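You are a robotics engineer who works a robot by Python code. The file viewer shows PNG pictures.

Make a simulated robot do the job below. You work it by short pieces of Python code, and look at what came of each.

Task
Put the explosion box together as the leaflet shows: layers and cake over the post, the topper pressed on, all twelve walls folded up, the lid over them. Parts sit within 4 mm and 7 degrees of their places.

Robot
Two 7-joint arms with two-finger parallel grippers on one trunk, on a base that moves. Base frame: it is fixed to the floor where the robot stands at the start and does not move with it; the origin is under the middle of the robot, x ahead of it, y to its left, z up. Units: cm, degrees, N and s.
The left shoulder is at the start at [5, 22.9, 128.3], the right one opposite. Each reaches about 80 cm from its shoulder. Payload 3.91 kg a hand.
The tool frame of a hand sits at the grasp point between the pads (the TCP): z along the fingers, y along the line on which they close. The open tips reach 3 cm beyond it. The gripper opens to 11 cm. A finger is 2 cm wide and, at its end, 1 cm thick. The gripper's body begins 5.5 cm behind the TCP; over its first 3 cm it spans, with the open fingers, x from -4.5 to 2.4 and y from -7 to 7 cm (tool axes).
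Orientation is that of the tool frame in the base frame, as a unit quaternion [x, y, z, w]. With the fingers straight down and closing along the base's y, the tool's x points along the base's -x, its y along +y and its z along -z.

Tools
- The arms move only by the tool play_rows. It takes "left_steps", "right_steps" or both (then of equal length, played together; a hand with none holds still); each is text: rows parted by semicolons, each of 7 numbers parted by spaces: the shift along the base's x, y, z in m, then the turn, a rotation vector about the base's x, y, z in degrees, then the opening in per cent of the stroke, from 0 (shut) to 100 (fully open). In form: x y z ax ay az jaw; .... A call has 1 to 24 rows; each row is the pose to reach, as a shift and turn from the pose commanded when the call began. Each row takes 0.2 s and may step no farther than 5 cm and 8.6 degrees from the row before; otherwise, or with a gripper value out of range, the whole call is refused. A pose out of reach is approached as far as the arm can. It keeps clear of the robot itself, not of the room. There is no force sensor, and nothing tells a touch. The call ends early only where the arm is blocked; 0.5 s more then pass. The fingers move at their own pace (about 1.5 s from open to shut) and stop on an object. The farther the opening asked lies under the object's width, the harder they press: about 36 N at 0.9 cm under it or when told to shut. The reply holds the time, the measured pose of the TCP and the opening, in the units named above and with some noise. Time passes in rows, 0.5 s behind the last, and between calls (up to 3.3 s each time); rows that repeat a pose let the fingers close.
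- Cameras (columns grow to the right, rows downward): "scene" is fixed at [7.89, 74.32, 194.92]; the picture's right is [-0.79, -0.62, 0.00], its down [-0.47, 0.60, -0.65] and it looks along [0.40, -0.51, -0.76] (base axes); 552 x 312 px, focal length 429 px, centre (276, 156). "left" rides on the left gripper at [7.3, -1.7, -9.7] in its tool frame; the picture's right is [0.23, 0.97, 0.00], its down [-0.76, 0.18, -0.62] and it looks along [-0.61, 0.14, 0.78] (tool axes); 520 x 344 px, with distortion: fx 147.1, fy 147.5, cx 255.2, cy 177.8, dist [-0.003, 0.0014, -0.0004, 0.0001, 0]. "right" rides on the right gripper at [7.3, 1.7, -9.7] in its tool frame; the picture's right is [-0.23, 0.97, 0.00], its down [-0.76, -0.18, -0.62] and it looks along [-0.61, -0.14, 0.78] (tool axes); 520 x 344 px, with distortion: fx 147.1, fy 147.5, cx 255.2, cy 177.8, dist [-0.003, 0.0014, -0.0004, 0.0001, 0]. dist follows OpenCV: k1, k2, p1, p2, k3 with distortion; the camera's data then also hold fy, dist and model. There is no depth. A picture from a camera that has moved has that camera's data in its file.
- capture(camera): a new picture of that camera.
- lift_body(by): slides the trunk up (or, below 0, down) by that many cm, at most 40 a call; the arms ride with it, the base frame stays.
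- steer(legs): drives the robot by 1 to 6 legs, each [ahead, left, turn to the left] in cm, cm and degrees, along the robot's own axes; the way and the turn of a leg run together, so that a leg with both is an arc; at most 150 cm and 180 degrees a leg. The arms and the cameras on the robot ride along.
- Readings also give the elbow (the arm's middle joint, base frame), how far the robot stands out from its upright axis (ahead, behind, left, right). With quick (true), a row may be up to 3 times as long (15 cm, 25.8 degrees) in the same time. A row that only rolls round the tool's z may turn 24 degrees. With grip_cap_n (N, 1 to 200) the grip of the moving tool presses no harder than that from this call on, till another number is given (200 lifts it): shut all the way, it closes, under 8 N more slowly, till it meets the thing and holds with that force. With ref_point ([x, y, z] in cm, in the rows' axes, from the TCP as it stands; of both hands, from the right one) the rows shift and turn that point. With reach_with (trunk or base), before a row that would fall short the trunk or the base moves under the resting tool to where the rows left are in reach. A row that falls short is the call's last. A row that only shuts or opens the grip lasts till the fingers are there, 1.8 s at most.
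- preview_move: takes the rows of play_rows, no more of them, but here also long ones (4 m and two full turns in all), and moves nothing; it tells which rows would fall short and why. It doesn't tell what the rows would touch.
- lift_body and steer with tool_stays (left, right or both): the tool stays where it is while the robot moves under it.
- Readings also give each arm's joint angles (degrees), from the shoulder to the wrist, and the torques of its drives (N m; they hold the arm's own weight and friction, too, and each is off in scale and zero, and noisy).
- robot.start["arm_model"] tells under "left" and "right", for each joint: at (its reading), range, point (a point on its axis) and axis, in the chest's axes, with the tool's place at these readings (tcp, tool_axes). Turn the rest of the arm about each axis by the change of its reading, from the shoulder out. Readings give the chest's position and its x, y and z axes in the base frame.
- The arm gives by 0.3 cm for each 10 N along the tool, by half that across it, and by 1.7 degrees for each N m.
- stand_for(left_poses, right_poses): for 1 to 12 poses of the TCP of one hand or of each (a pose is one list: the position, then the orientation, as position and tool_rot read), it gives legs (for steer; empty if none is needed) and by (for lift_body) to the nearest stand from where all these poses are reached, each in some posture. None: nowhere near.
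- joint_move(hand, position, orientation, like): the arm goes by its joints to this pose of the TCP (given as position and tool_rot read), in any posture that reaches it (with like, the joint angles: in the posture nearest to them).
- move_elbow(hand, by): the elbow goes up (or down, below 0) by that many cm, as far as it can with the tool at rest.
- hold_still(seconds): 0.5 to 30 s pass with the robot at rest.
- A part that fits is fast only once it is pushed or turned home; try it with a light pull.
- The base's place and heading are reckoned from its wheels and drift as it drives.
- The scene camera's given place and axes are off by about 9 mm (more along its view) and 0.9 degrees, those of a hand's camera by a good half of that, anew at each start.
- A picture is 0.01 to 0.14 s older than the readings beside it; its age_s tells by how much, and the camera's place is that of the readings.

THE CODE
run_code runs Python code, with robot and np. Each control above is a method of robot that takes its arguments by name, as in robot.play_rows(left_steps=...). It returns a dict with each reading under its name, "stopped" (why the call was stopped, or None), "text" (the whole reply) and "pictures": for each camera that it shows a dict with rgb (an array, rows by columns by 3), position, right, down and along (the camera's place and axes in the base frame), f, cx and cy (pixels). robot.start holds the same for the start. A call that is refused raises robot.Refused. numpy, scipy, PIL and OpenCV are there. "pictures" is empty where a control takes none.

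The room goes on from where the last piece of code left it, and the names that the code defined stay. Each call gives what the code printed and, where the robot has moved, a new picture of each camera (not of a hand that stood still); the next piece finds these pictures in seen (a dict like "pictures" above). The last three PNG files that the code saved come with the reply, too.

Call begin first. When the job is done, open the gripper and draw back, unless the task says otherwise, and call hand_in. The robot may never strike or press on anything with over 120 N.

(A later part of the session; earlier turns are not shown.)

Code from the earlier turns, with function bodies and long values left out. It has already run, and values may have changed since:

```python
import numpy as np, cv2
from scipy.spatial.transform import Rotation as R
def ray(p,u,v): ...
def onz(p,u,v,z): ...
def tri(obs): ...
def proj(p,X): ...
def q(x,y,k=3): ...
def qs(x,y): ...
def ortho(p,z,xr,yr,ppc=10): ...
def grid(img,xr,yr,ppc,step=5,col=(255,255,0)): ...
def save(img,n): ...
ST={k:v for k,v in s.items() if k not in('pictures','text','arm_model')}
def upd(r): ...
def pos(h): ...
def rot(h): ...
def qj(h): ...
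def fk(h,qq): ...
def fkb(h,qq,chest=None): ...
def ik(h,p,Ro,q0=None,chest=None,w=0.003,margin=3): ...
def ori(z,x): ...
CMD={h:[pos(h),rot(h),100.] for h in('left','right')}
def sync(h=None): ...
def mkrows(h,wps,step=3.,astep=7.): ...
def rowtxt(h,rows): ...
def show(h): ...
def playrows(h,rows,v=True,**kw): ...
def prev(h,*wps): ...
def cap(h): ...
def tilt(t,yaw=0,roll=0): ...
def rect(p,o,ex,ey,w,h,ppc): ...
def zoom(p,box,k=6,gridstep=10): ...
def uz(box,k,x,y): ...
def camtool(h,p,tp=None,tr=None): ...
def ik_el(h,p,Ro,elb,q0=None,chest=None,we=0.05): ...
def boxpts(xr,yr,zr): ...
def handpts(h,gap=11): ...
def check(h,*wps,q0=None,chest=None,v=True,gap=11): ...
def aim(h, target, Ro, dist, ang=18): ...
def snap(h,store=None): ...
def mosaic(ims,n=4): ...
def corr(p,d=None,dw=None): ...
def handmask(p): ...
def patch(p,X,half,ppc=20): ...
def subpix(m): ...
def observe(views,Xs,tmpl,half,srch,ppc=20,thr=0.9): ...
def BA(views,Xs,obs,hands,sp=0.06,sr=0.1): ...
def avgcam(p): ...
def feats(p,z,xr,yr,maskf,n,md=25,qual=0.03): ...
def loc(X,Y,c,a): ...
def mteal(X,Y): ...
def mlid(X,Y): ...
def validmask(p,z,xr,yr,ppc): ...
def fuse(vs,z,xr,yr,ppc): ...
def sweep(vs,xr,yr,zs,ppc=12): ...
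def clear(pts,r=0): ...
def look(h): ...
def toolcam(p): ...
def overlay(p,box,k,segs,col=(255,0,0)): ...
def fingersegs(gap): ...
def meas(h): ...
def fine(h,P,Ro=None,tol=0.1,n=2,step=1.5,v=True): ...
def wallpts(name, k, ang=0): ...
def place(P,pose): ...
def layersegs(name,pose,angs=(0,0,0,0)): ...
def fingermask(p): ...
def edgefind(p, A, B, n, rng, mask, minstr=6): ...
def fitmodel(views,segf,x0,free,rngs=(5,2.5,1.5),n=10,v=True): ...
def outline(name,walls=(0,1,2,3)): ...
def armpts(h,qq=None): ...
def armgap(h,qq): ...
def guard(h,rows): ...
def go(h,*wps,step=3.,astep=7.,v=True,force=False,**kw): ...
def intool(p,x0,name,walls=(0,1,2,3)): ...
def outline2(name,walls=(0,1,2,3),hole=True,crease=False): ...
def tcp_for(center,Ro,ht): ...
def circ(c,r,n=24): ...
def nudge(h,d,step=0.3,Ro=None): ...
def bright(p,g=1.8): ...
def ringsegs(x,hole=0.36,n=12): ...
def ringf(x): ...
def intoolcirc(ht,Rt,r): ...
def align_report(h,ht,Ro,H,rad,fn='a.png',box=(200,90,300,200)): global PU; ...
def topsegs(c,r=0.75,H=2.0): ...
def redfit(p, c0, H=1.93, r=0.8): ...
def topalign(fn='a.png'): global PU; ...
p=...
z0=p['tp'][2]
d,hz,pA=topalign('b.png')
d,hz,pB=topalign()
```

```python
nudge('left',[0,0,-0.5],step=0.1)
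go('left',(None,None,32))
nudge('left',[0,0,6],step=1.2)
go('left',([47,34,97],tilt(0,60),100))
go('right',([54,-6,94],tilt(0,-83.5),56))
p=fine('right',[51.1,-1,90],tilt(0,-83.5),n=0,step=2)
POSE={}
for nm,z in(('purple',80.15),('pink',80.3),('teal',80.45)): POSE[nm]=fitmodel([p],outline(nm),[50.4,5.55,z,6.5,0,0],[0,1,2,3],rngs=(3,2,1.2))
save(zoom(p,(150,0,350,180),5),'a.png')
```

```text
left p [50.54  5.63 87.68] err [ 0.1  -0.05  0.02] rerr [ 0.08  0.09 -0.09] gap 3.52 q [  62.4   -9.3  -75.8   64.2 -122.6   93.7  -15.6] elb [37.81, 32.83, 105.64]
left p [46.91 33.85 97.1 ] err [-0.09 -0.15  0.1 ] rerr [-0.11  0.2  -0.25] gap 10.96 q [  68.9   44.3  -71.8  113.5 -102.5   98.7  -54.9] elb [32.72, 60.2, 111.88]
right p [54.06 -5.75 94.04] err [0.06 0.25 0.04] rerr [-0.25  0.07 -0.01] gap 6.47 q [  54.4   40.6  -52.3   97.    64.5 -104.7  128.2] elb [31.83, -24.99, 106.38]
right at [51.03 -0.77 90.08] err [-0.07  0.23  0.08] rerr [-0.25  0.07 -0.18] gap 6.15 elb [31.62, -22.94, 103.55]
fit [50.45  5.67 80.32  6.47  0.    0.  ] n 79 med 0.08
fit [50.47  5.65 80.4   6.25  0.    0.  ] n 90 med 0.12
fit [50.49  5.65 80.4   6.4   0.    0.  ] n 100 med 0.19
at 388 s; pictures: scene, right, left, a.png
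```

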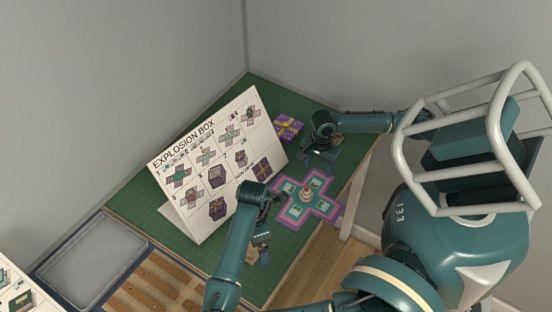

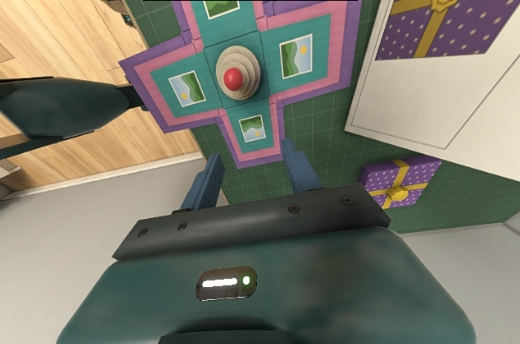

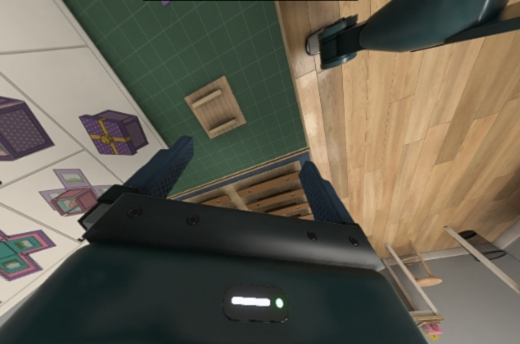

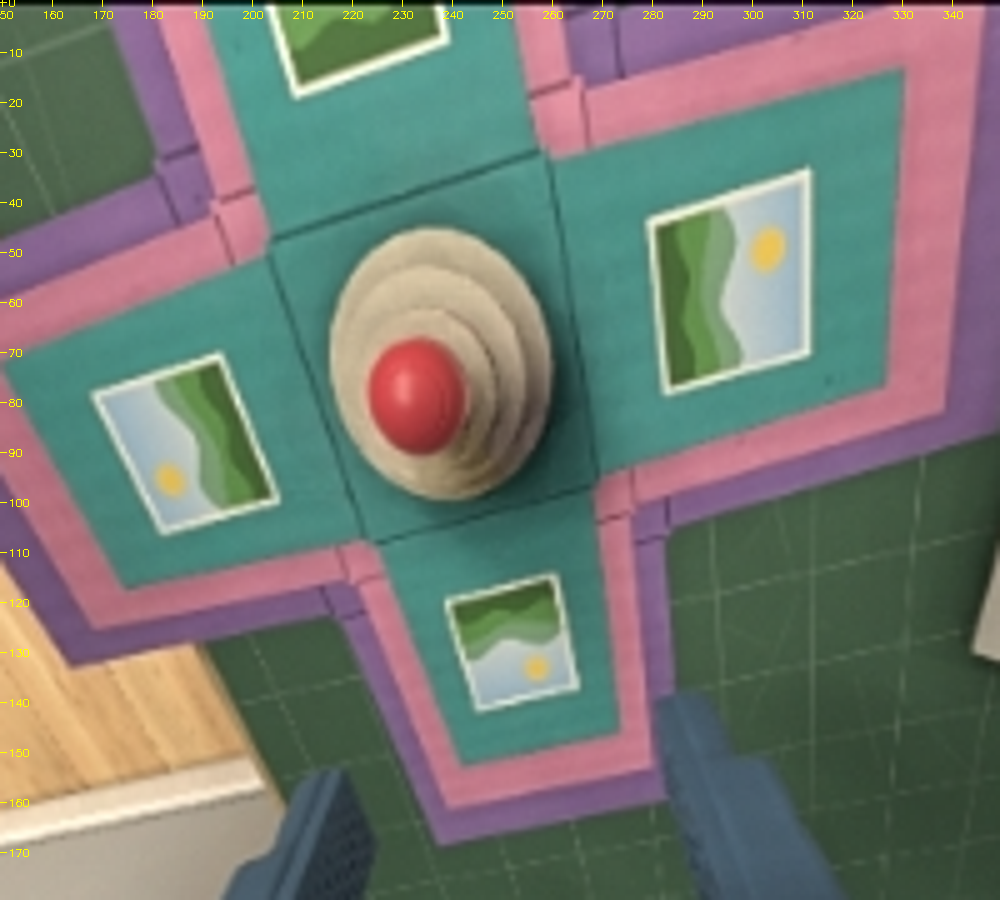

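```python
C=np.array([50.47,5.65]);B=6.4
def wframe(k):
    a=np.radians(B+90*k);return np.array([np.cos(a),np.sin(a),0]),np.array([-np.sin(a),np.cos(a),0])
def wpos(k,r,z,lat=0):
    er,et=wframe(k);return np.array([C[0],C[1],z])+er*r+et*lat
def wyaw(k): return (B+90*k+135)%360-135
def tq(h): return np.array(ST[h+'_joint torques'])
def fz(h,t0):
    # vertical force on the tool estimated from the change of torques
    qq=qj(h);p0=fkb(h,qq)[0];J=np.array([(fkb(h,qq+np.eye(7)[i]*0.1)[0]-p0)/np.radians(0.1)/100 for i in range(7)])
    return np.linalg.lstsq(J[:6],-(tq(h)-t0)[:6],rcond=None)[0]
k=3;Rw=tilt(0,wyaw(k))
p=fine('right',wpos(k,2.95+4.9,83.8),Rw,step=1.0,tol=0.08,n=3);t0=tq('right')
for i in range(7):
    nudge('right',[0,0,-0.1],step=0.1);p=meas('right');F=fz('right',t0)
    print(round(CMD['right'][0][2],2),p['tp'],F,tq('right'))
    if F[2]>3.5: break
save(zoom(p,(190,110,320,200),9),'a.png')
```

```text
right at [51.41 -2.2  83.77] err [ 0.06 -0.05 -0.03] rerr [-0.25  0.07 -0.08] gap 6.15 elb [30.12, -23.38, 102.0]
83.7 [51.37 -2.19 83.65] [-1.38 -0.61  0.14] [11.21  0.95  4.76  3.47 -0.06  0.14 -0.12]
83.6 [51.24 -2.22 83.55] [ 1.02  1.19 -1.22] [10.87  2.16  4.39  3.89  0.02  0.19 -0.03]
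83.5 [51.23 -2.31 83.39] [-1.28  0.13  0.93] [10.72  1.46  4.76  3.19  0.03  0.22 -0.06]
83.4 [51.23 -2.31 83.39] [ 0.14  1.   -1.09] [11.27  1.99  4.48  3.62  0.09  0.15 -0.07]
83.3 [51.23 -2.21 83.31] [-0.63 -0.01 -0.06] [11.31  1.38  4.15  3.55 -0.02  0.16 -0.06]
83.2 [51.23 -2.21 83.28] [-2.31 -0.17  3.34] [10.27  1.4   4.16  2.74 -0.06  0.39 -0.09]
83.1 [51.24 -2.19 83.26] [-2.51 -0.6   3.92] [10.    1.25  4.16  2.82 -0.06  0.6  -0.03]
at 395 s; pictures: scene, right, a.png
```

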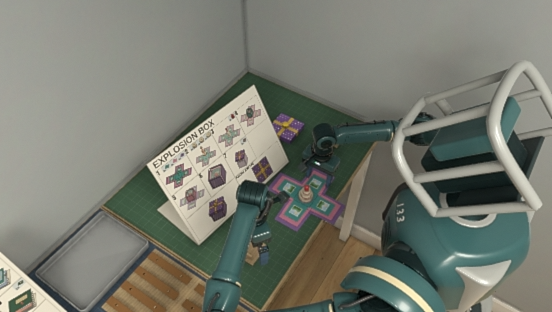

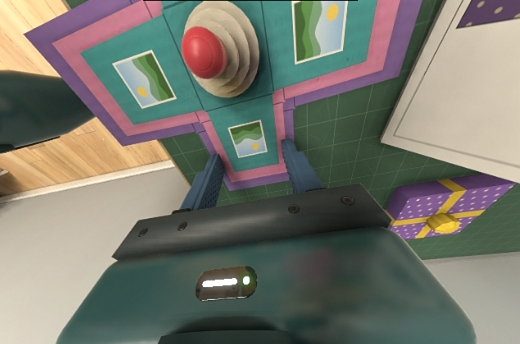

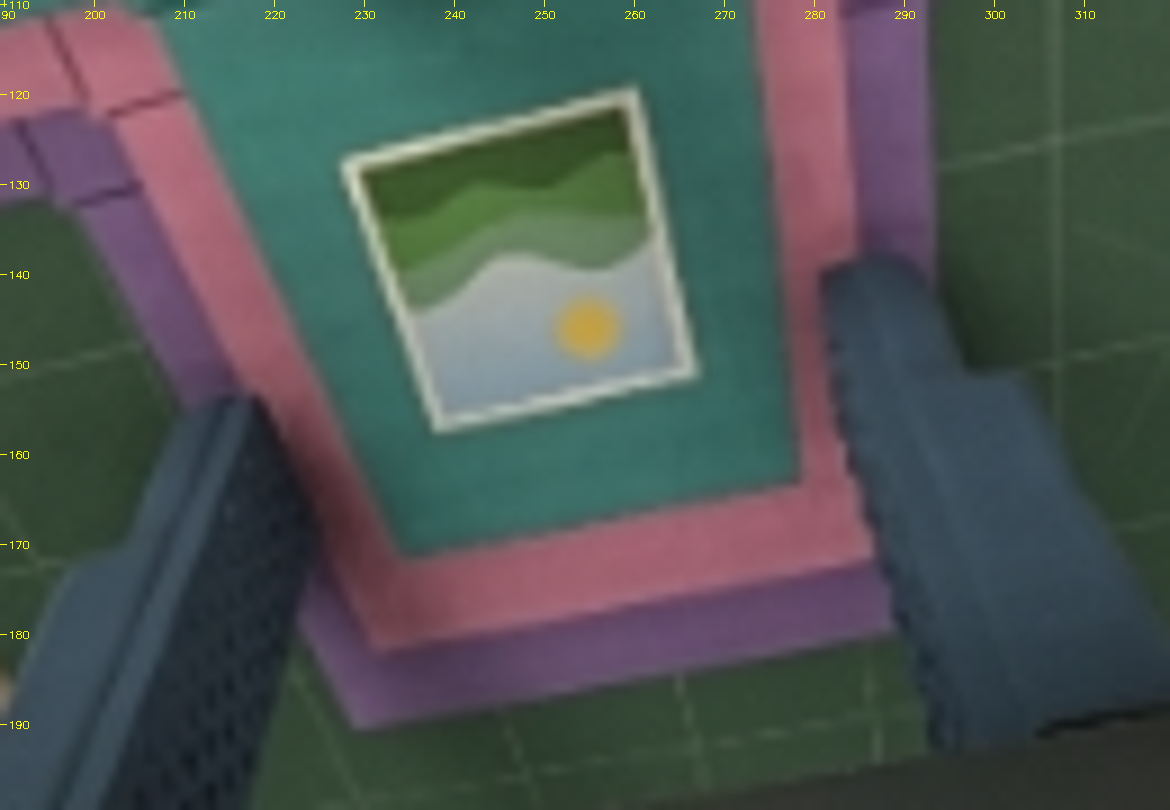

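```python
nudge('right',[0.08,0,0.55],step=0.2)
go('right',(None,None,52.5))
p=meas('right');print(p['tp'])
nudge('right',[0,0,-0.47],step=0.12)
p=meas('right');print(p['tp'],fz('right',t0))
save(zoom(p,(190,110,320,200),9),'b.png')
go('right',(None,None,35),grip_cap_n=10)
p=meas('right');print(p['tp'],fz('right',t0))
save(zoom(p,(190,110,320,200),9),'a.png')
```

```text
right p [51.35 -2.12 83.66] err [-0.08  0.03  0.01] rerr [-0.25  0.07 -0.08] gap 5.87 q [ 44.6  36.9 -58.6  95.8  55.3 -93.6 131.8] elb [30.37, -23.17, 101.87]
[51.4  -2.13 83.63]
[51.3  -2.14 83.23] [0.98 1.26 1.36]
right p [51.29 -2.14 83.16] err [-0.14  0.01 -0.02] rerr [-0.09  0.08  0.09] gap 5.11 q [ 44.1  37.  -58.6  95.6  55.1 -93.  131.6] elb [30.04, -23.38, 101.98]
[51.32 -2.18 83.24] [ 2.92  1.5  -1.62]
at 399 s; pictures: scene, right, b.png, a.png
```

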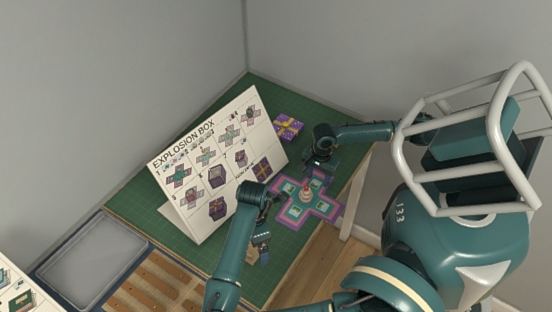

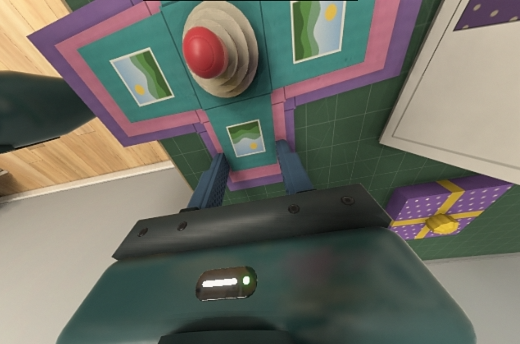

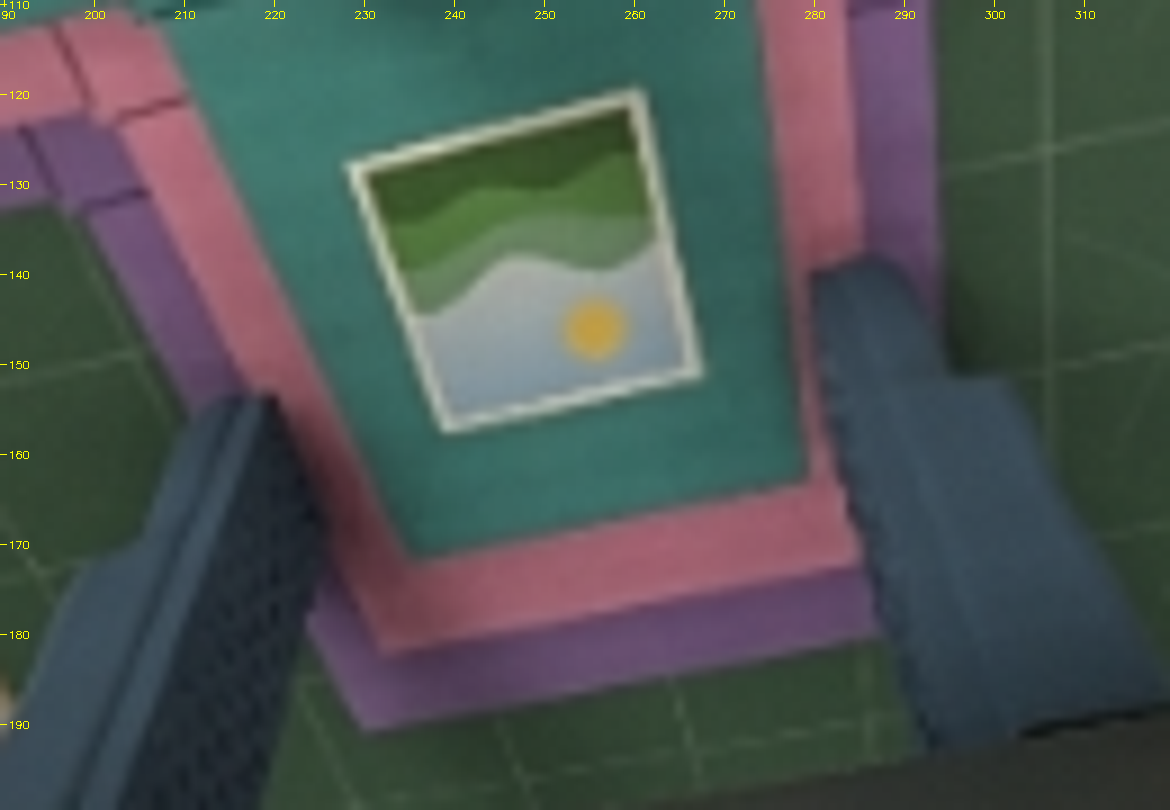

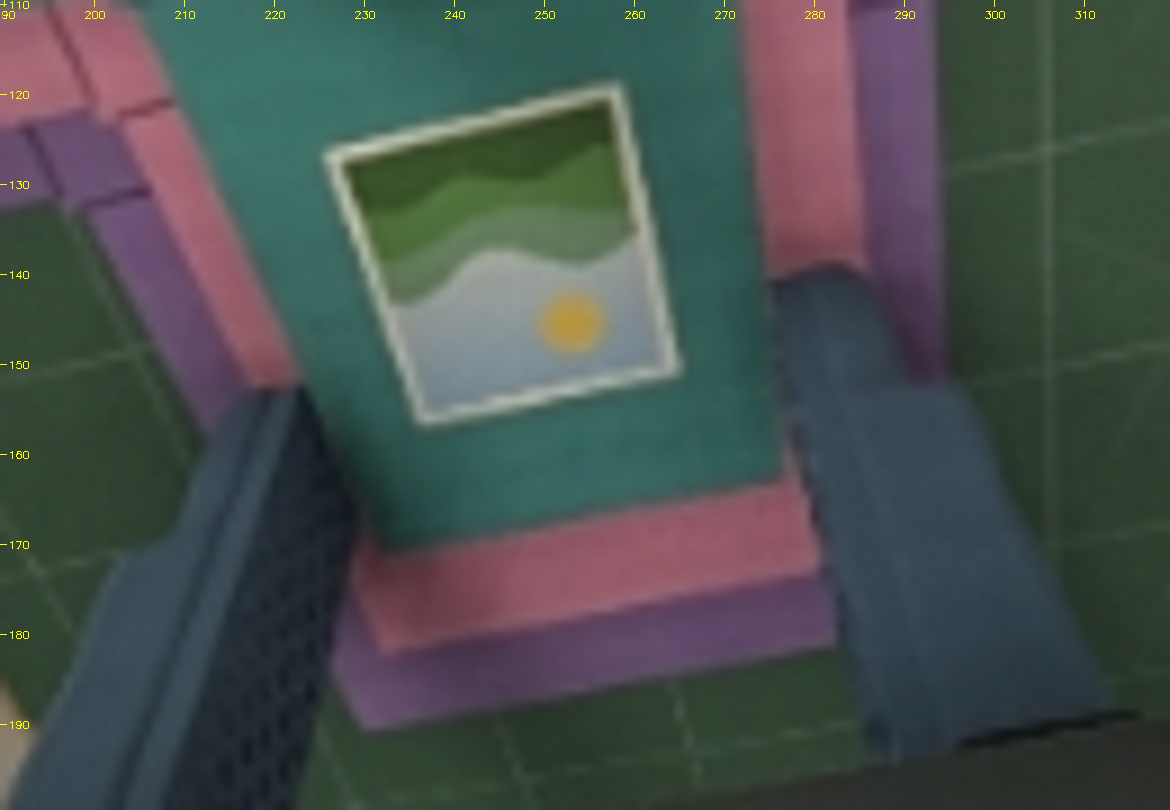

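```python
er,et=wframe(k);P0=CMD['right'][0]+[0,0,0.08]
def arc(P0,k,s_,t0_,t1_,n,lat=0):
    er,et=wframe(k)
    return [(P0-er*s_*(1-np.cos(t))+np.array([0,0,s_*np.sin(t)])+et*lat,None) for t in np.radians(np.linspace(t0_,t1_,n+1)[1:])]
print(et)
go('right',*arc(P0,k,4.0,0,20,5,lat=0.17))
p=meas('right')
x=fitmodel([p],outline2('teal',hole=False),[C[0],C[1],80.45,B,0,0,0,0,0,20],[0,1,2,3,9],rngs=(4,2,1.2))
xp=fitmodel([p],outline('purple'),[C[0],C[1],80.2,B,0,0],[0,1,2,3],rngs=(3,2,1.2))
save(overlay(p,(130,0,360,200),5,layersegs('teal',x[:6],x[6:])),'a.png')
```

```text
[0.99 0.11 0.  ]
right p [51.54 -2.01 84.73] err [-0.03 -0.12  0.1 ] rerr [-0.08 -0.09  0.09] gap 3.94 q [ 45.2  36.9 -57.8  96.8  55.9 -95.  132.2] elb [30.46, -23.33, 102.24]
fit [50.47  5.53 80.16  6.63  0.    0.    0.    0.    0.   18.58] n 46 med 0.08
fit [50.64  5.85 80.11  7.09  0.    0.  ] n 35 med 0.22
at 400 s; pictures: scene, right, a.png
```

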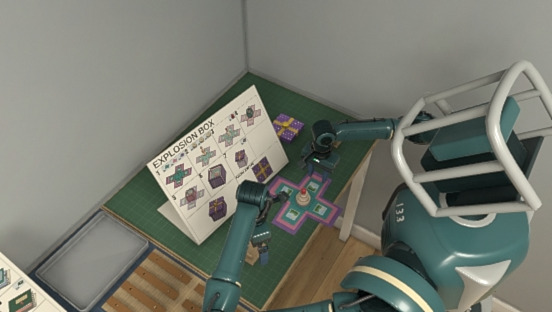

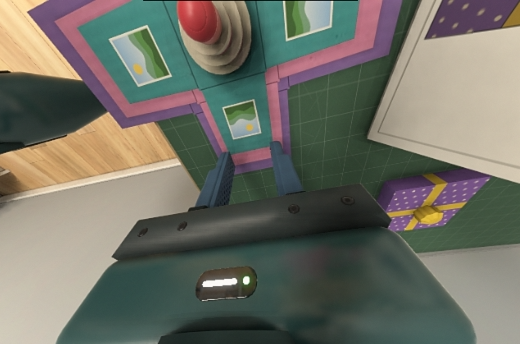

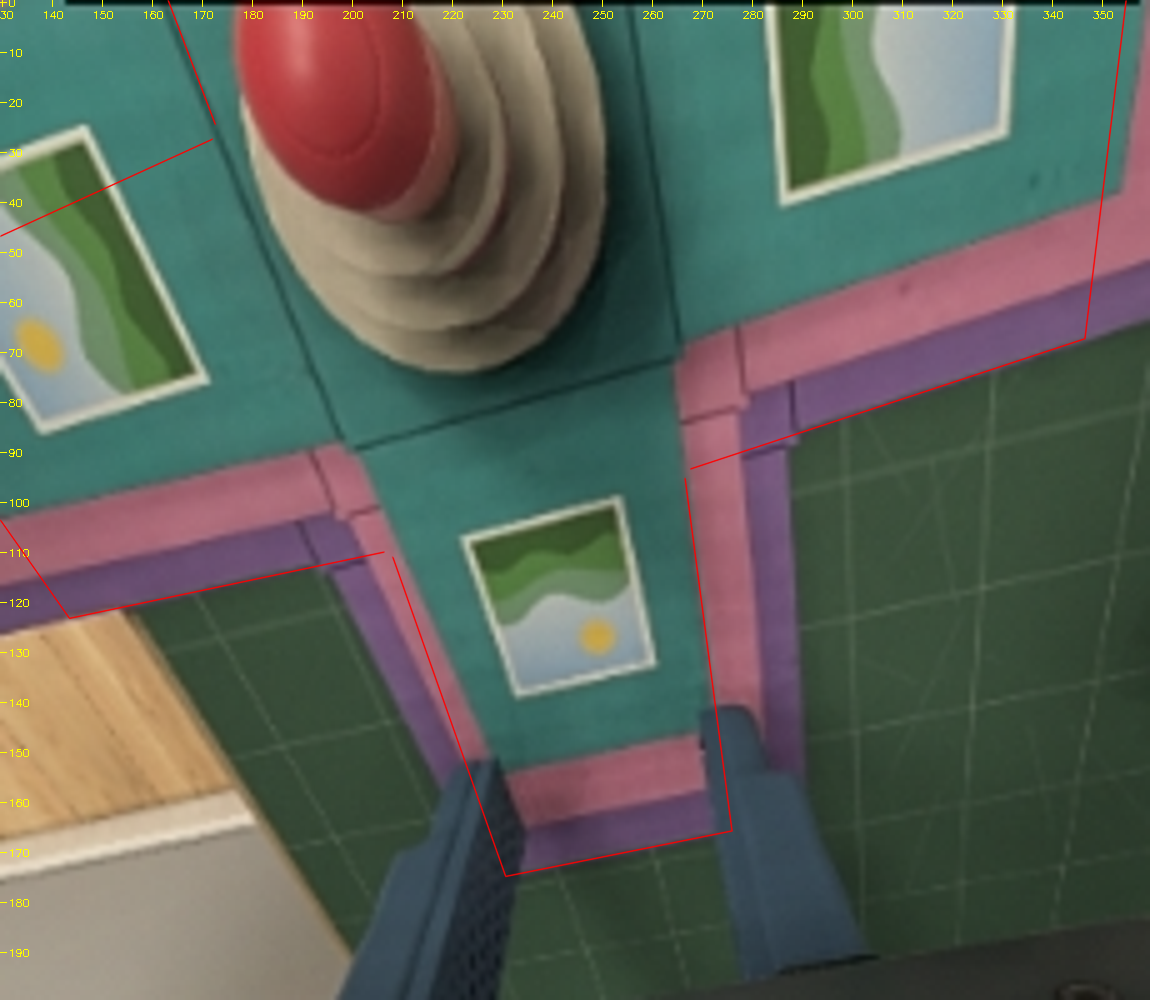

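```python
nudge('right',[0,0,3],step=1)
go('right',([51.5,1,91.5],None,100),step=2)
p=meas('right')
def fitlayers(views,c0,b0,angs=None,v=True,rngs=(3,2,1.2)):
    out={}
    for nm,z in(('purple',80.15),('pink',80.3),('teal',80.45)):
        out[nm]=fitmodel(views,outline(nm),[c0[0],c0[1],z,b0,0,0],[0,1,2,3],rngs=rngs,v=v)
    return out
xr,yr=(36,66),(-8,22)
save(grid(ortho(p,80.3,xr,yr,30),xr,yr,30),'a.png')
POSE=fitlayers([p],(50.5,7.1),6.5,rngs=(4,3,2,1.2))
```

```text
right p [51.19  0.91 91.52] err [-0.31 -0.09  0.02] rerr [-0.15 -0.17  0.09] gap 10.99 q [  51.7   33.9  -56.3  101.5   60.4 -104.3  138.3] elb [32.95, -21.85, 104.06]
fit [50.42  7.29 80.23  6.68  0.    0.  ] n 87 med 0.08
fit [50.45  7.28 80.32  6.54  0.    0.  ] n 99 med 0.1
fit [50.3   7.38 80.3   6.23  0.    0.  ] n 102 med 0.19
at 402 s; pictures: scene, right, a.png
```

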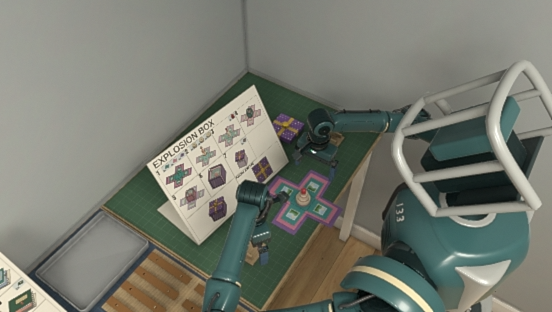

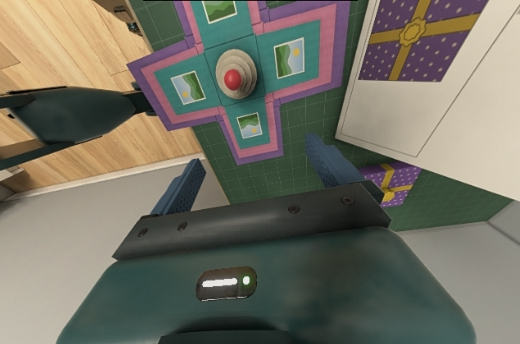

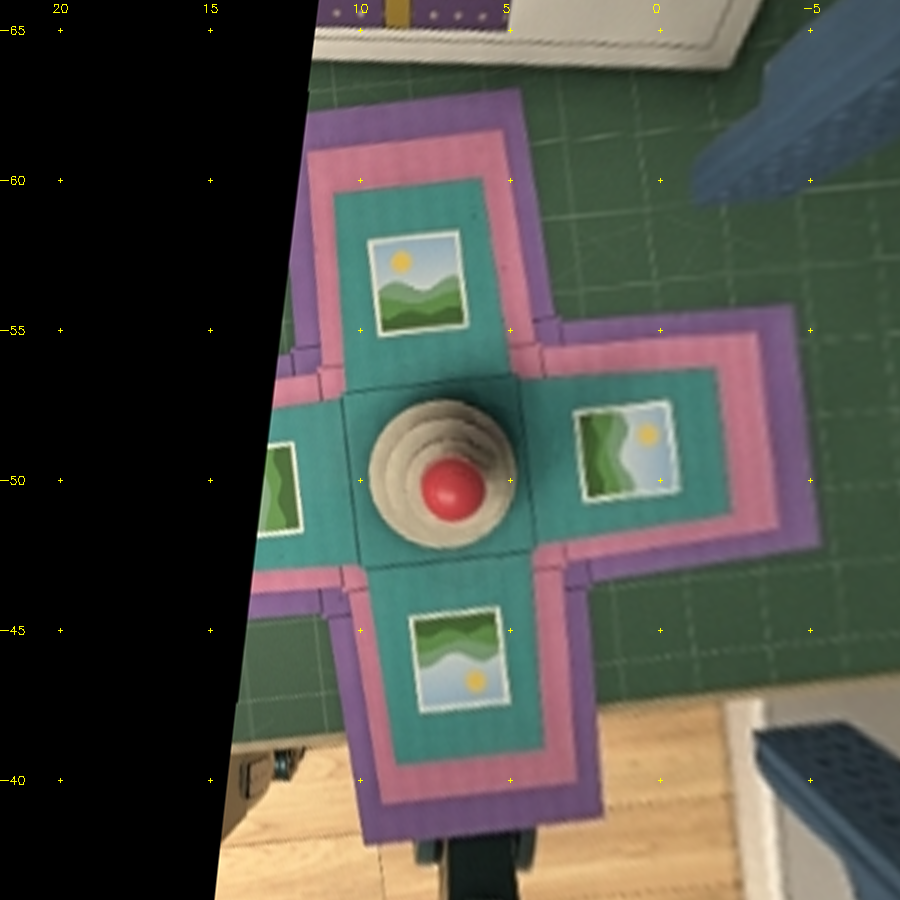

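```python
C=np.array([50.42,7.29]);B=6.6
go('right',([54,3,93],tilt(0,0)))
r=upd(robot.steer(legs=[[-7,0,0]]));print(r['stopped'],ST['robot x, y, heading'],ST['chest position'],ST['right_elbow']);sync()
def wyaw(k): return B+[0,90,180,-90][k]
k=2;Rw=tilt(0,wyaw(k))
W=[(wpos(k,6,93),tilt(0,95)),(wpos(k,8,91),Rw)]
check('right',*W,(wpos(k,11,82.3),Rw));prev('right',*W,(wpos(k,11,82.3),Rw))
go('right',*W,astep=8)
p=meas('right')
POSE=fitlayers([p],C,B,rngs=(5,3,2,1.2))
```

```text
right p [53.87  2.96 92.97] err [-0.13 -0.04 -0.03] rerr [ 0.11 -0.23  0.23] gap 10.98 q [ 62.7  31.9 -66.4  94.9  67.5 -99.4  56.4] elb [36.07, -21.02, 107.65]
None [-0.8, 16.34, 0.6] [-0.81, 16.47, 119.69] [29.1, -21.11, 107.94]
check right hand(leaf,rwall,bwall,table) [15.51 33.24 49.24  0.92] arm [24.25 11.49 51.3  15.8 ] ikerr 0.0 q [  63.   33.  -91.  102.   65.  -80. -115.] elb [ 29. -21. 108.]
right hand would fall short: row 2, 3 (row 2: joint 6, 7 at its end (1 is at the shoulder); short by 0.6 cm and 55.0 degrees; another posture of the arm reaches the last pose; with reach_with the robot looks for a place from which the rows are in reach)
right p [42.46  6.5  91.12] err [-0.01  0.13  0.12] rerr [-0.01  0.11  0.17] gap 10.98 q [  71.9   32.4  -85.   102.3   74.2  -88.7 -116.8] elb [30.21, -21.14, 111.07]
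fit [50.61  7.26 80.22  6.9   0.    0.  ] n 81 med 0.1
fit [50.64  7.25 80.31  6.72  0.    0.  ] n 82 med 0.1
fit [50.51  7.36 80.29  6.37  0.    0.  ] n 90 med 0.2
at 412 s; pictures: scene, right, left
```

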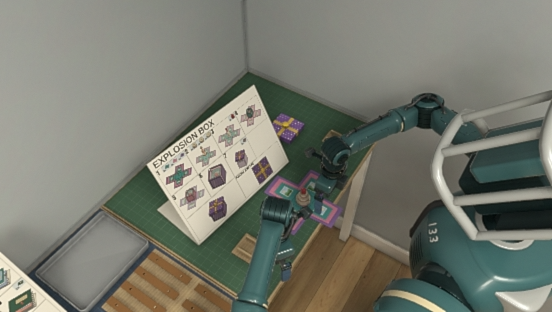

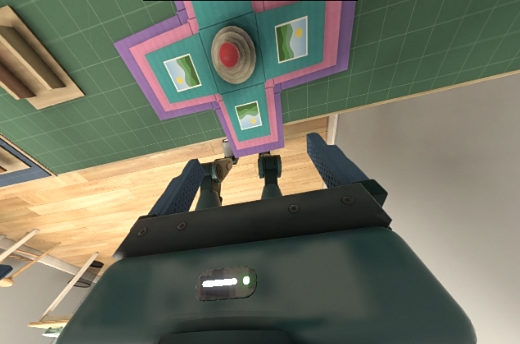

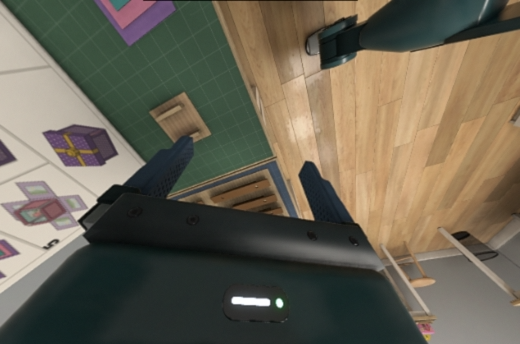

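```python
C=POSE['purple'][:2].copy();B=POSE['purple'][3];Rw=tilt(0,wyaw(k))
go('right',(None,None,86))
p=fine('right',wpos(k,11,84.2),Rw,step=1.5,tol=0.08)
xp=fitmodel([p],outline('purple'),[C[0],C[1],80.15,B,0,0],[0,1,2,3],rngs=(3,2,1.2))
nudge('right',[0,0,-1.9],step=0.5)
go('right',(None,None,65),grip_cap_n=4)
p=meas('right');save(zoom(p,(130,0,360,200),4),'b.png')
P0=CMD['right'][0].copy()
go('right',*arc(P0,k,5.5,0,12,4))
p=meas('right');save(zoom(p,(130,0,360,200),4),'a.png')
```

```text
right p [42.47  6.47 91.14] err [-0.    0.1   0.14] rerr [-0.01  0.11  0.28] gap 9.48 q [  71.9   32.5  -84.9  102.4   74.2  -88.7 -116.9] elb [30.11, -20.8, 111.27]
right at [39.71  5.99 84.22] err [0.02 0.05 0.02] rerr [-0.01  0.11 -0.13] gap 9.48 elb [28.43, -21.39, 107.98]
fit [50.51  7.28 80.2   6.65  0.    0.  ] n 63 med 0.1
right p [39.37  5.84 82.35] err [-0.32 -0.1   0.05] rerr [-0.01  0.11 -0.13] gap 8.26 q [  62.9   33.4  -90.3  102.3   64.4  -80.3 -115.2] elb [28.35, -21.26, 107.31]
right p [39.47  5.82 83.63] err [-0.34 -0.14  0.19] rerr [-0.01  0.11 -0.13] gap 8.26 q [  63.8   33.5  -89.6  103.1   65.5  -81.6 -115. ] elb [28.5, -21.42, 107.92]
at 418 s; pictures: scene, right, b.png, a.png
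```

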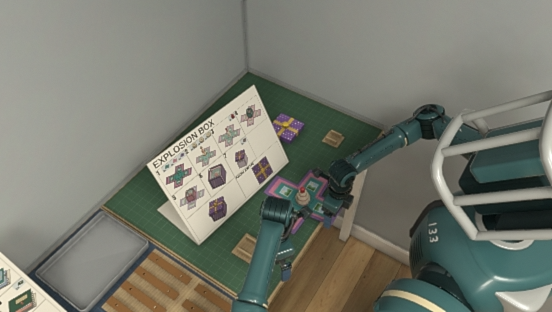

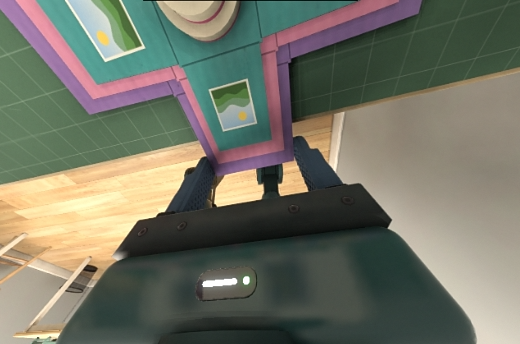

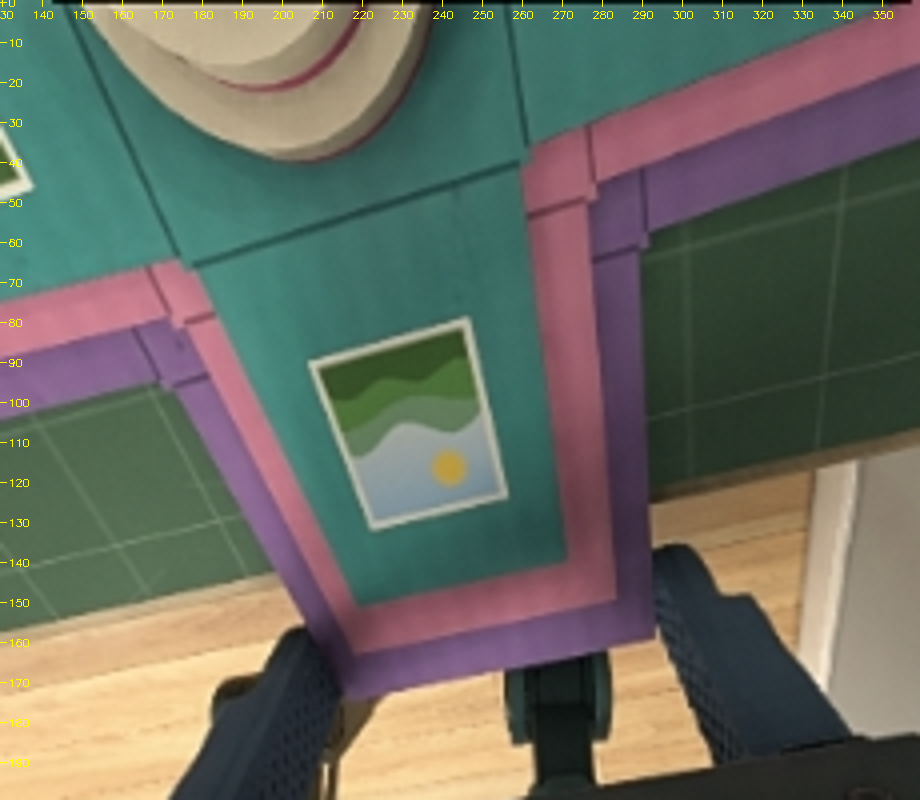

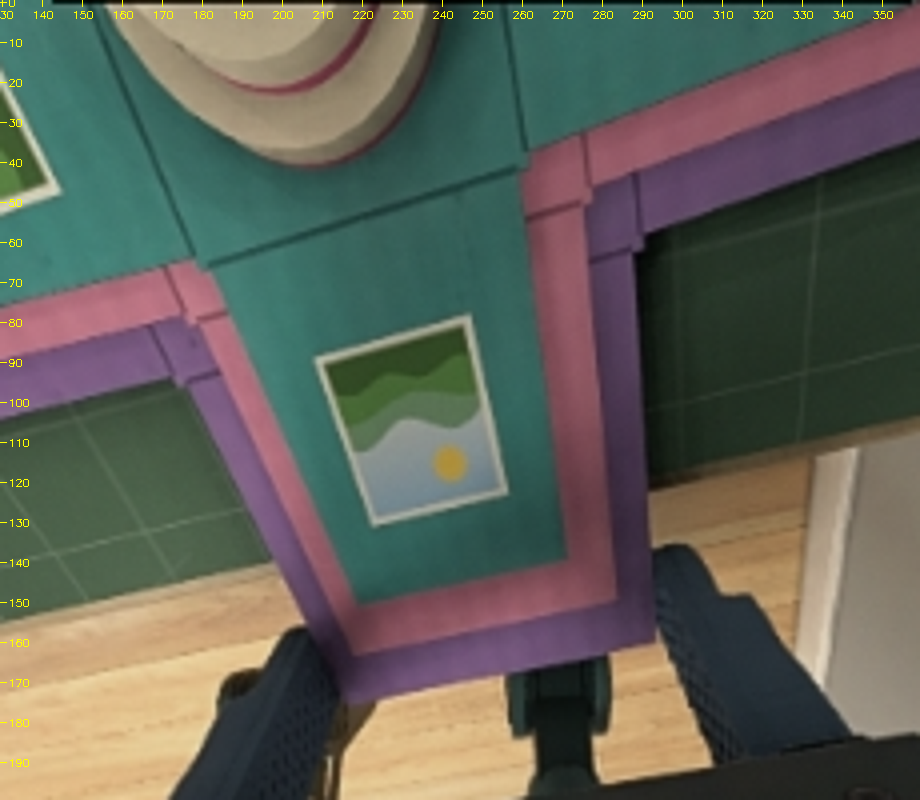

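```python
x=fitmodel([p],outline2('purple',hole=False),[C[0]-0.3,C[1],80.6,B,0,3,0,0,3,0],[0,1,2,3,4,5,8],rngs=(5,3,2,1.2))
x2=fitmodel([p],outline2('teal',hole=False),[C[0]-0.3,C[1],80.9,B,0,3,0,0,3,0],[0,1,2,3,4,5,8],rngs=(4,3,2,1.2))
save(overlay(p,(40,0,440,200),3,layersegs('purple',x[:6],x[6:])+layersegs('teal',x2[:6],x2[6:])),'a.png')
pl=meas('left')
```

```text
fit [50.6   7.24 80.58  7.05 -0.58  3.42  0.    0.    1.85  0.  ] n 58 med 0.06
fit [50.53  7.37 80.6   6.69  0.33  3.34  0.    0.    3.18  0.  ] n 65 med 0.11
at 418 s; pictures: a.png
```

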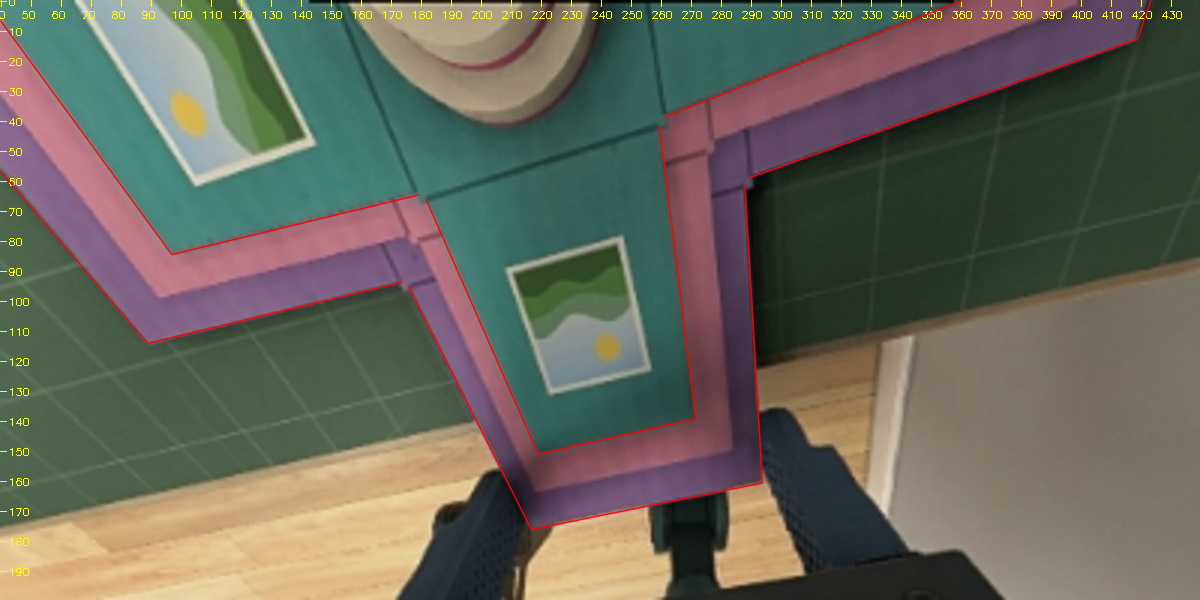

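```python
def fitp(p,x,name='purple',free=(0,1,2,3,4,5,6,8)):
    return fitmodel([p],outline2(name,hole=False),x,list(free),rngs=(5,3,2,1.2))
upd(robot.hold_still(seconds=5));p=meas('right');x=fitp(p,x,free=(0,1,2,3,4,5,8))
def rotabout(P,Ro,pt,axis,deg):
    Q=R.from_rotvec(np.array(axis)*np.radians(deg));return pt+Q.apply(P-pt),Q*Ro
er,et=wframe(k)
piv=CMD['right'][0]+CMD['right'][1].apply([1,0,2.2])
Pn,Rn=rotabout(CMD['right'][0],CMD['right'][1],piv,-et,7)
print(Rn.apply([0,0,1]),er)
go('right',(Pn,Rn),astep=1.5)
p=meas('right');x=fitp(p,x,free=(0,1,2,3,4,5,8))
save(overlay(p,(40,0,440,200),3,layersegs('purple',x[:6],x[6:])),'a.png')
```

```text
fit [50.61  7.23 80.57  7.06 -0.54  3.17  0.    0.    2.4   0.  ] n 58 med 0.05
[-0.12 -0.01 -0.99] [-0.99 -0.12  0.  ]
right p [39.7   6.02 83.69] err [-0.38  0.03  0.14] rerr [-0.04 -0.11 -0.12] gap 8.26 q [  64.4   31.2  -88.4   97.5   72.8  -84.9 -119.4] elb [29.49, -20.27, 107.76]
fit [50.51  7.28 80.35  7.02 -0.21  1.98  0.    0.    7.18  0.  ] n 56 med 0.07
code31:26: RuntimeWarning: invalid value encountered in cast
  cv2.polylines(im,[np.round(uv*16).astype(np.int32)],False,col,1,cv2.LINE_AA,4)
at 425 s; pictures: scene, right, a.png
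```

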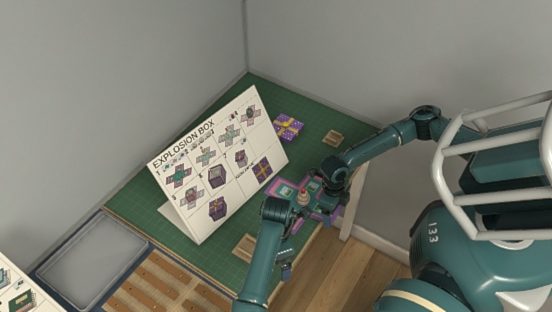

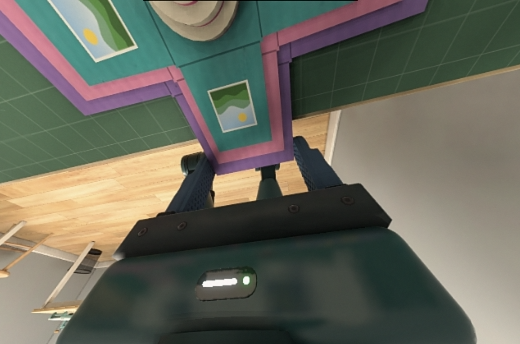

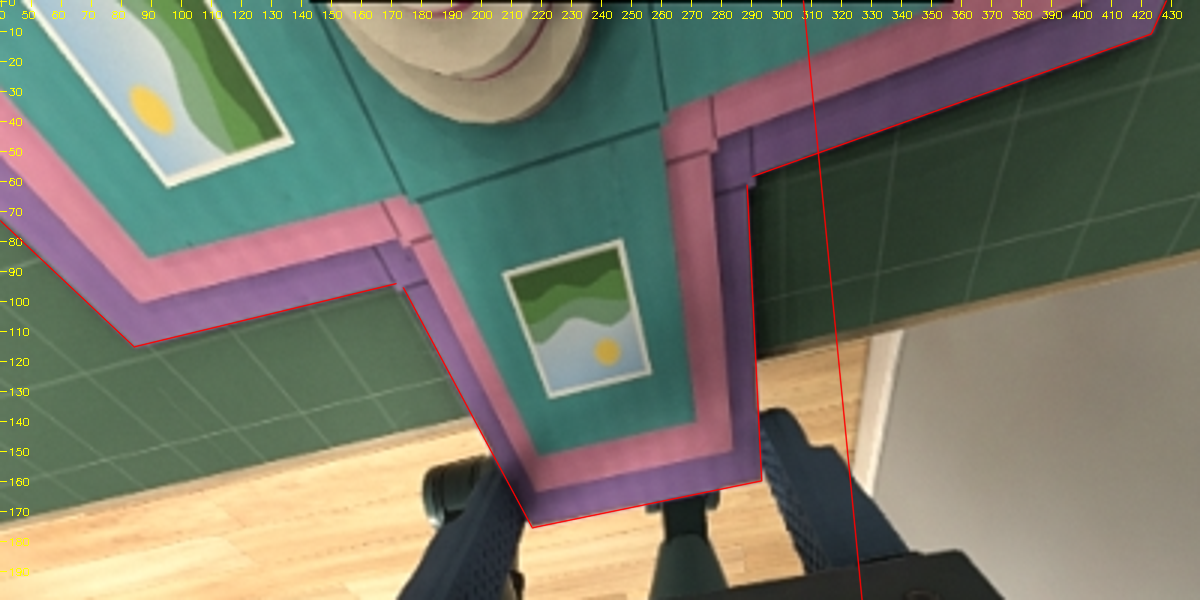

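```python
piv=CMD['right'][0]+CMD['right'][1].apply([1,0,2.2])
Pn,Rn=rotabout(CMD['right'][0],CMD['right'][1],piv,-et,6)
go('right',(Pn,Rn),astep=1.5,v=False)
p=meas('right');x=fitp(p,x,free=(0,1,2,3,4,5,8))
hin=wpos(k,4.5,80.1)+(p['tp']-CMD['right'][0])*0
W=[rotabout(CMD['right'][0],CMD['right'][1],hin,-et,a) for a in np.linspace(0,10,6)[1:]]
go('right',*W,v=False)
p=meas('right');x[8]+=10;x=fitp(p,x,free=(0,1,2,3,4,5,8))
go('right',(None,None,86))
p=meas('right');x=fitp(p,x,free=(0,1,2,3,4,5,8))
upd(robot.hold_still(seconds=5))
p=meas('right');x=fitp(p,x,free=(0,1,2,3,4,5,8))
save(overlay(p,(40,0,440,200),3,[layersegs('purple',x[:6],x[6:])[2]]),'a.png')
```

```text
fit [50.58  7.36 80.29  7.22 -0.26  1.36  0.    0.    7.98  0.  ] n 56 med 0.07
fit [50.88  7.46 80.61  7.27 -0.98  4.51  0.    0.    8.44  0.  ] n 52 med 0.05
right p [40.74  6.3  84.56] err [-0.28  0.2  -0.02] rerr [ 0.08  0.12 -0.13] gap 9.48 q [  66.5   24.2  -87.3   80.6   87.8  -94.5 -129.6] elb [31.06, -17.11, 108.15]
fit [ 46.66   6.02  83.8   -6.86   1.98 -81.8    0.     0.   106.32   0.  ] n 49 med 0.17
fit [ 46.73   5.86  83.71  -8.42   1.76 -80.76   0.     0.   107.04   0.  ] n 44 med 0.12
at 433 s; pictures: scene, right, a.png
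```

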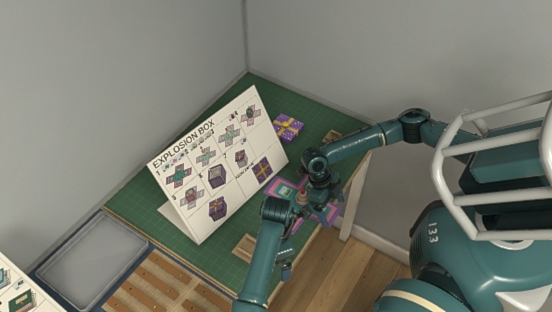

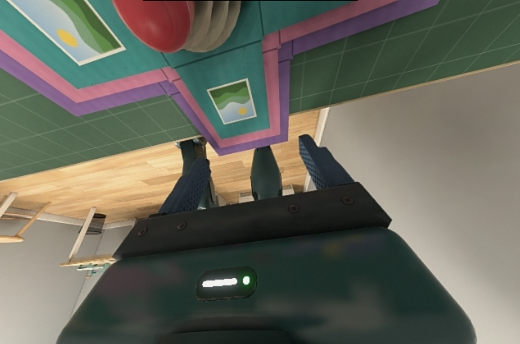

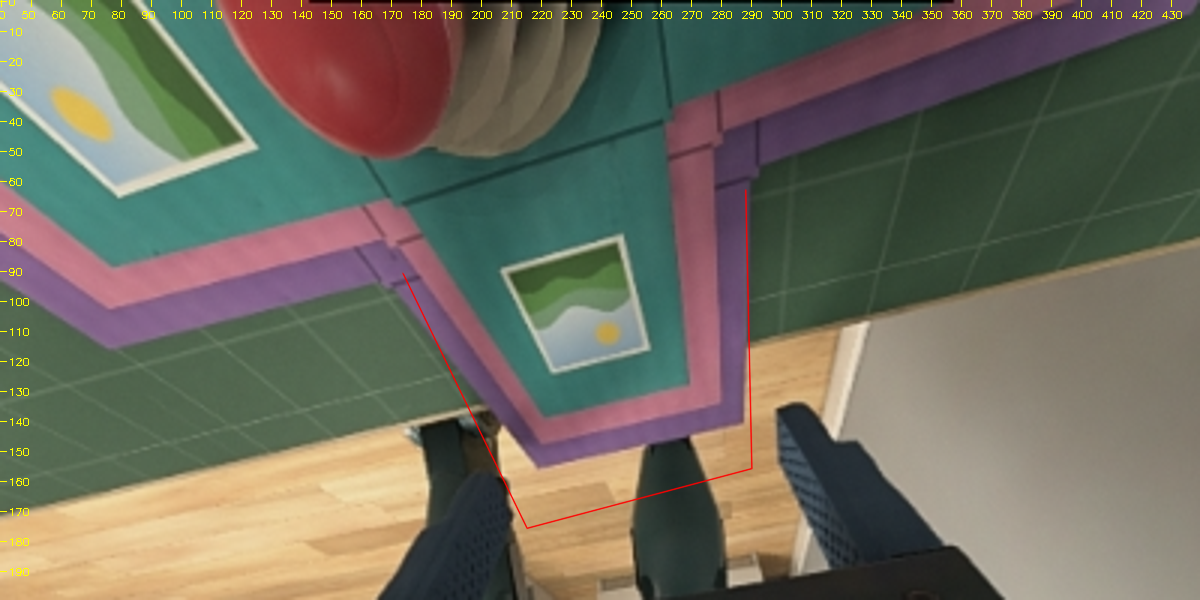

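```python
for nm,z in(('purple',80.15),('pink',80.3),('teal',80.45)):
    x=fitmodel([p],outline2(nm,hole=False),[50.8,7.45,z,7.2,0,0,0,0,0,0],[0,1,2,3,8],rngs=(4,3,2,1.2))
    if nm=='purple': xq=x
save(overlay(p,(40,0,440,200),3,[layersegs('purple',xq[:6],xq[6:])[2]]),'a.png')
```

```text
fit [50.88  7.41 80.21  7.19  0.    0.    0.    0.   -0.14  0.  ] n 59 med 0.07
fit [50.92  7.38 80.31  7.1   0.    0.    0.    0.    0.06  0.  ] n 57 med 0.09
fit [50.77  7.47 80.35  6.76  0.    0.    0.    0.    0.08  0.  ] n 58 med 0.08
at 433 s; pictures: a.png
```

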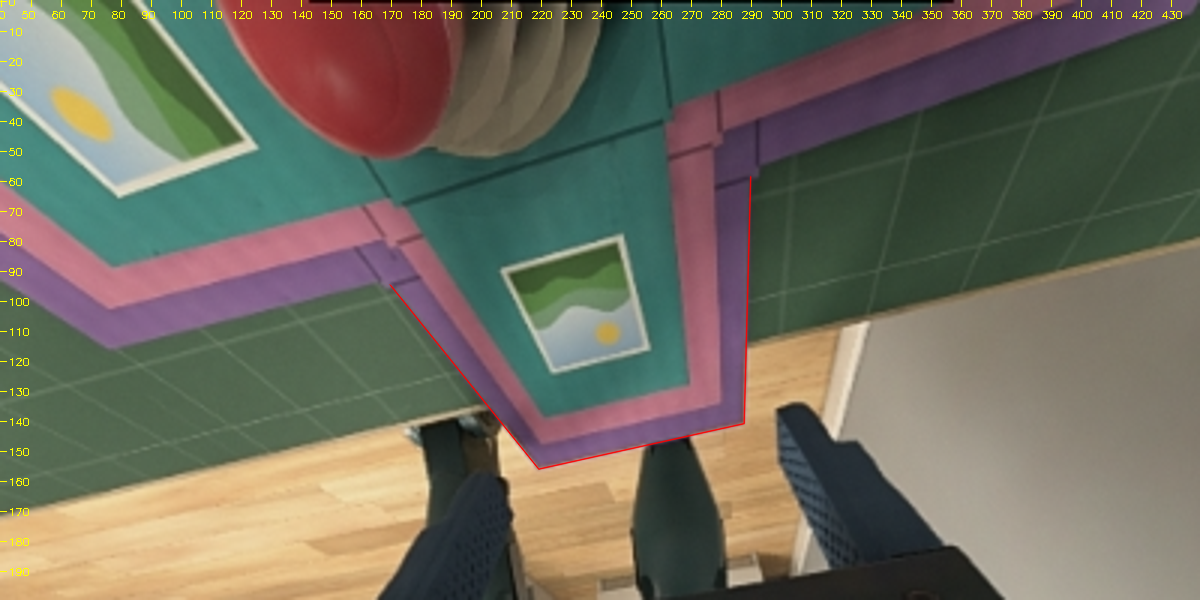

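```python
C=np.array([50.88,7.41]);B=7.2
go('right',(CMD['right'][0]+[-1,0,3],None),step=1)
go('right',(wpos(2,7.85,88),tilt(0,wyaw(2))))
def holdpose(k,r,z,lean=45):
    Ro=tilt(-lean,wyaw(k));return wpos(k,r,z)-Ro.apply([-1,0,3]),Ro
Ph,Rh=holdpose(1,9.0,80.45)
check('left',(Ph+[0,3,6],Rh,0),(Ph,Rh));prev('left',(Ph+[0,3,6],Rh),(Ph,Rh))
go('left',(Ph+[0,3,6],Rh,0),grip_cap_n=15)
pl=fine('left',Ph+[0,0,1.0],Rh,step=1.5)
POSE=fitlayers([pl],C,B)
```

```text
right p [39.78  6.17 87.61] err [-0.24  0.07  0.03] rerr [-0.02  0.   -0.11] gap 9.48 q [  68.4   26.4  -85.6   86.6   89.6  -97.2 -125.7] elb [31.06, -18.1, 109.19]
right p [42.86  6.49 88.15] err [-0.23  0.06  0.15] rerr [-0.24  0.1  -0.09] gap 9.48 q [  69.3   31.2  -86.6   99.    71.4  -85.7 -118.6] elb [30.2, -20.38, 110.24]
check left hand(leaf,rwall,bwall,table) [ 9.59 52.05 45.24  0.45] arm [16.83 62.83 47.02 11.21] ikerr 0.0 q [ 46.  23. -62.  76. -96.  54. -52.] elb [ 25.  50. 100.]
every row is in reach
left p [49.71 20.59 89.22] err [ 0.14 -0.15 -0.06] rerr [0.04 0.03 0.07] gap 6.58 q [ 48.9  30.2 -59.6  85.5 -94.3  58.9 -46.3] elb [25.28, 53.74, 102.3]
left at [49.54 17.79 84.18] err [-0.04  0.04 -0.1 ] rerr [ 0.2  -0.17 -0.02] gap 3.36 elb [25.54, 50.67, 100.23]
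fit [50.75  7.59 80.21  7.24  0.    0.  ] n 97 med 0.11
fit [50.79  7.54 80.31  7.23  0.    0.  ] n 104 med 0.12
fit [50.65  7.61 80.36  6.87  0.    0.  ] n 111 med 0.14
at 439 s; pictures: scene, right, left
```

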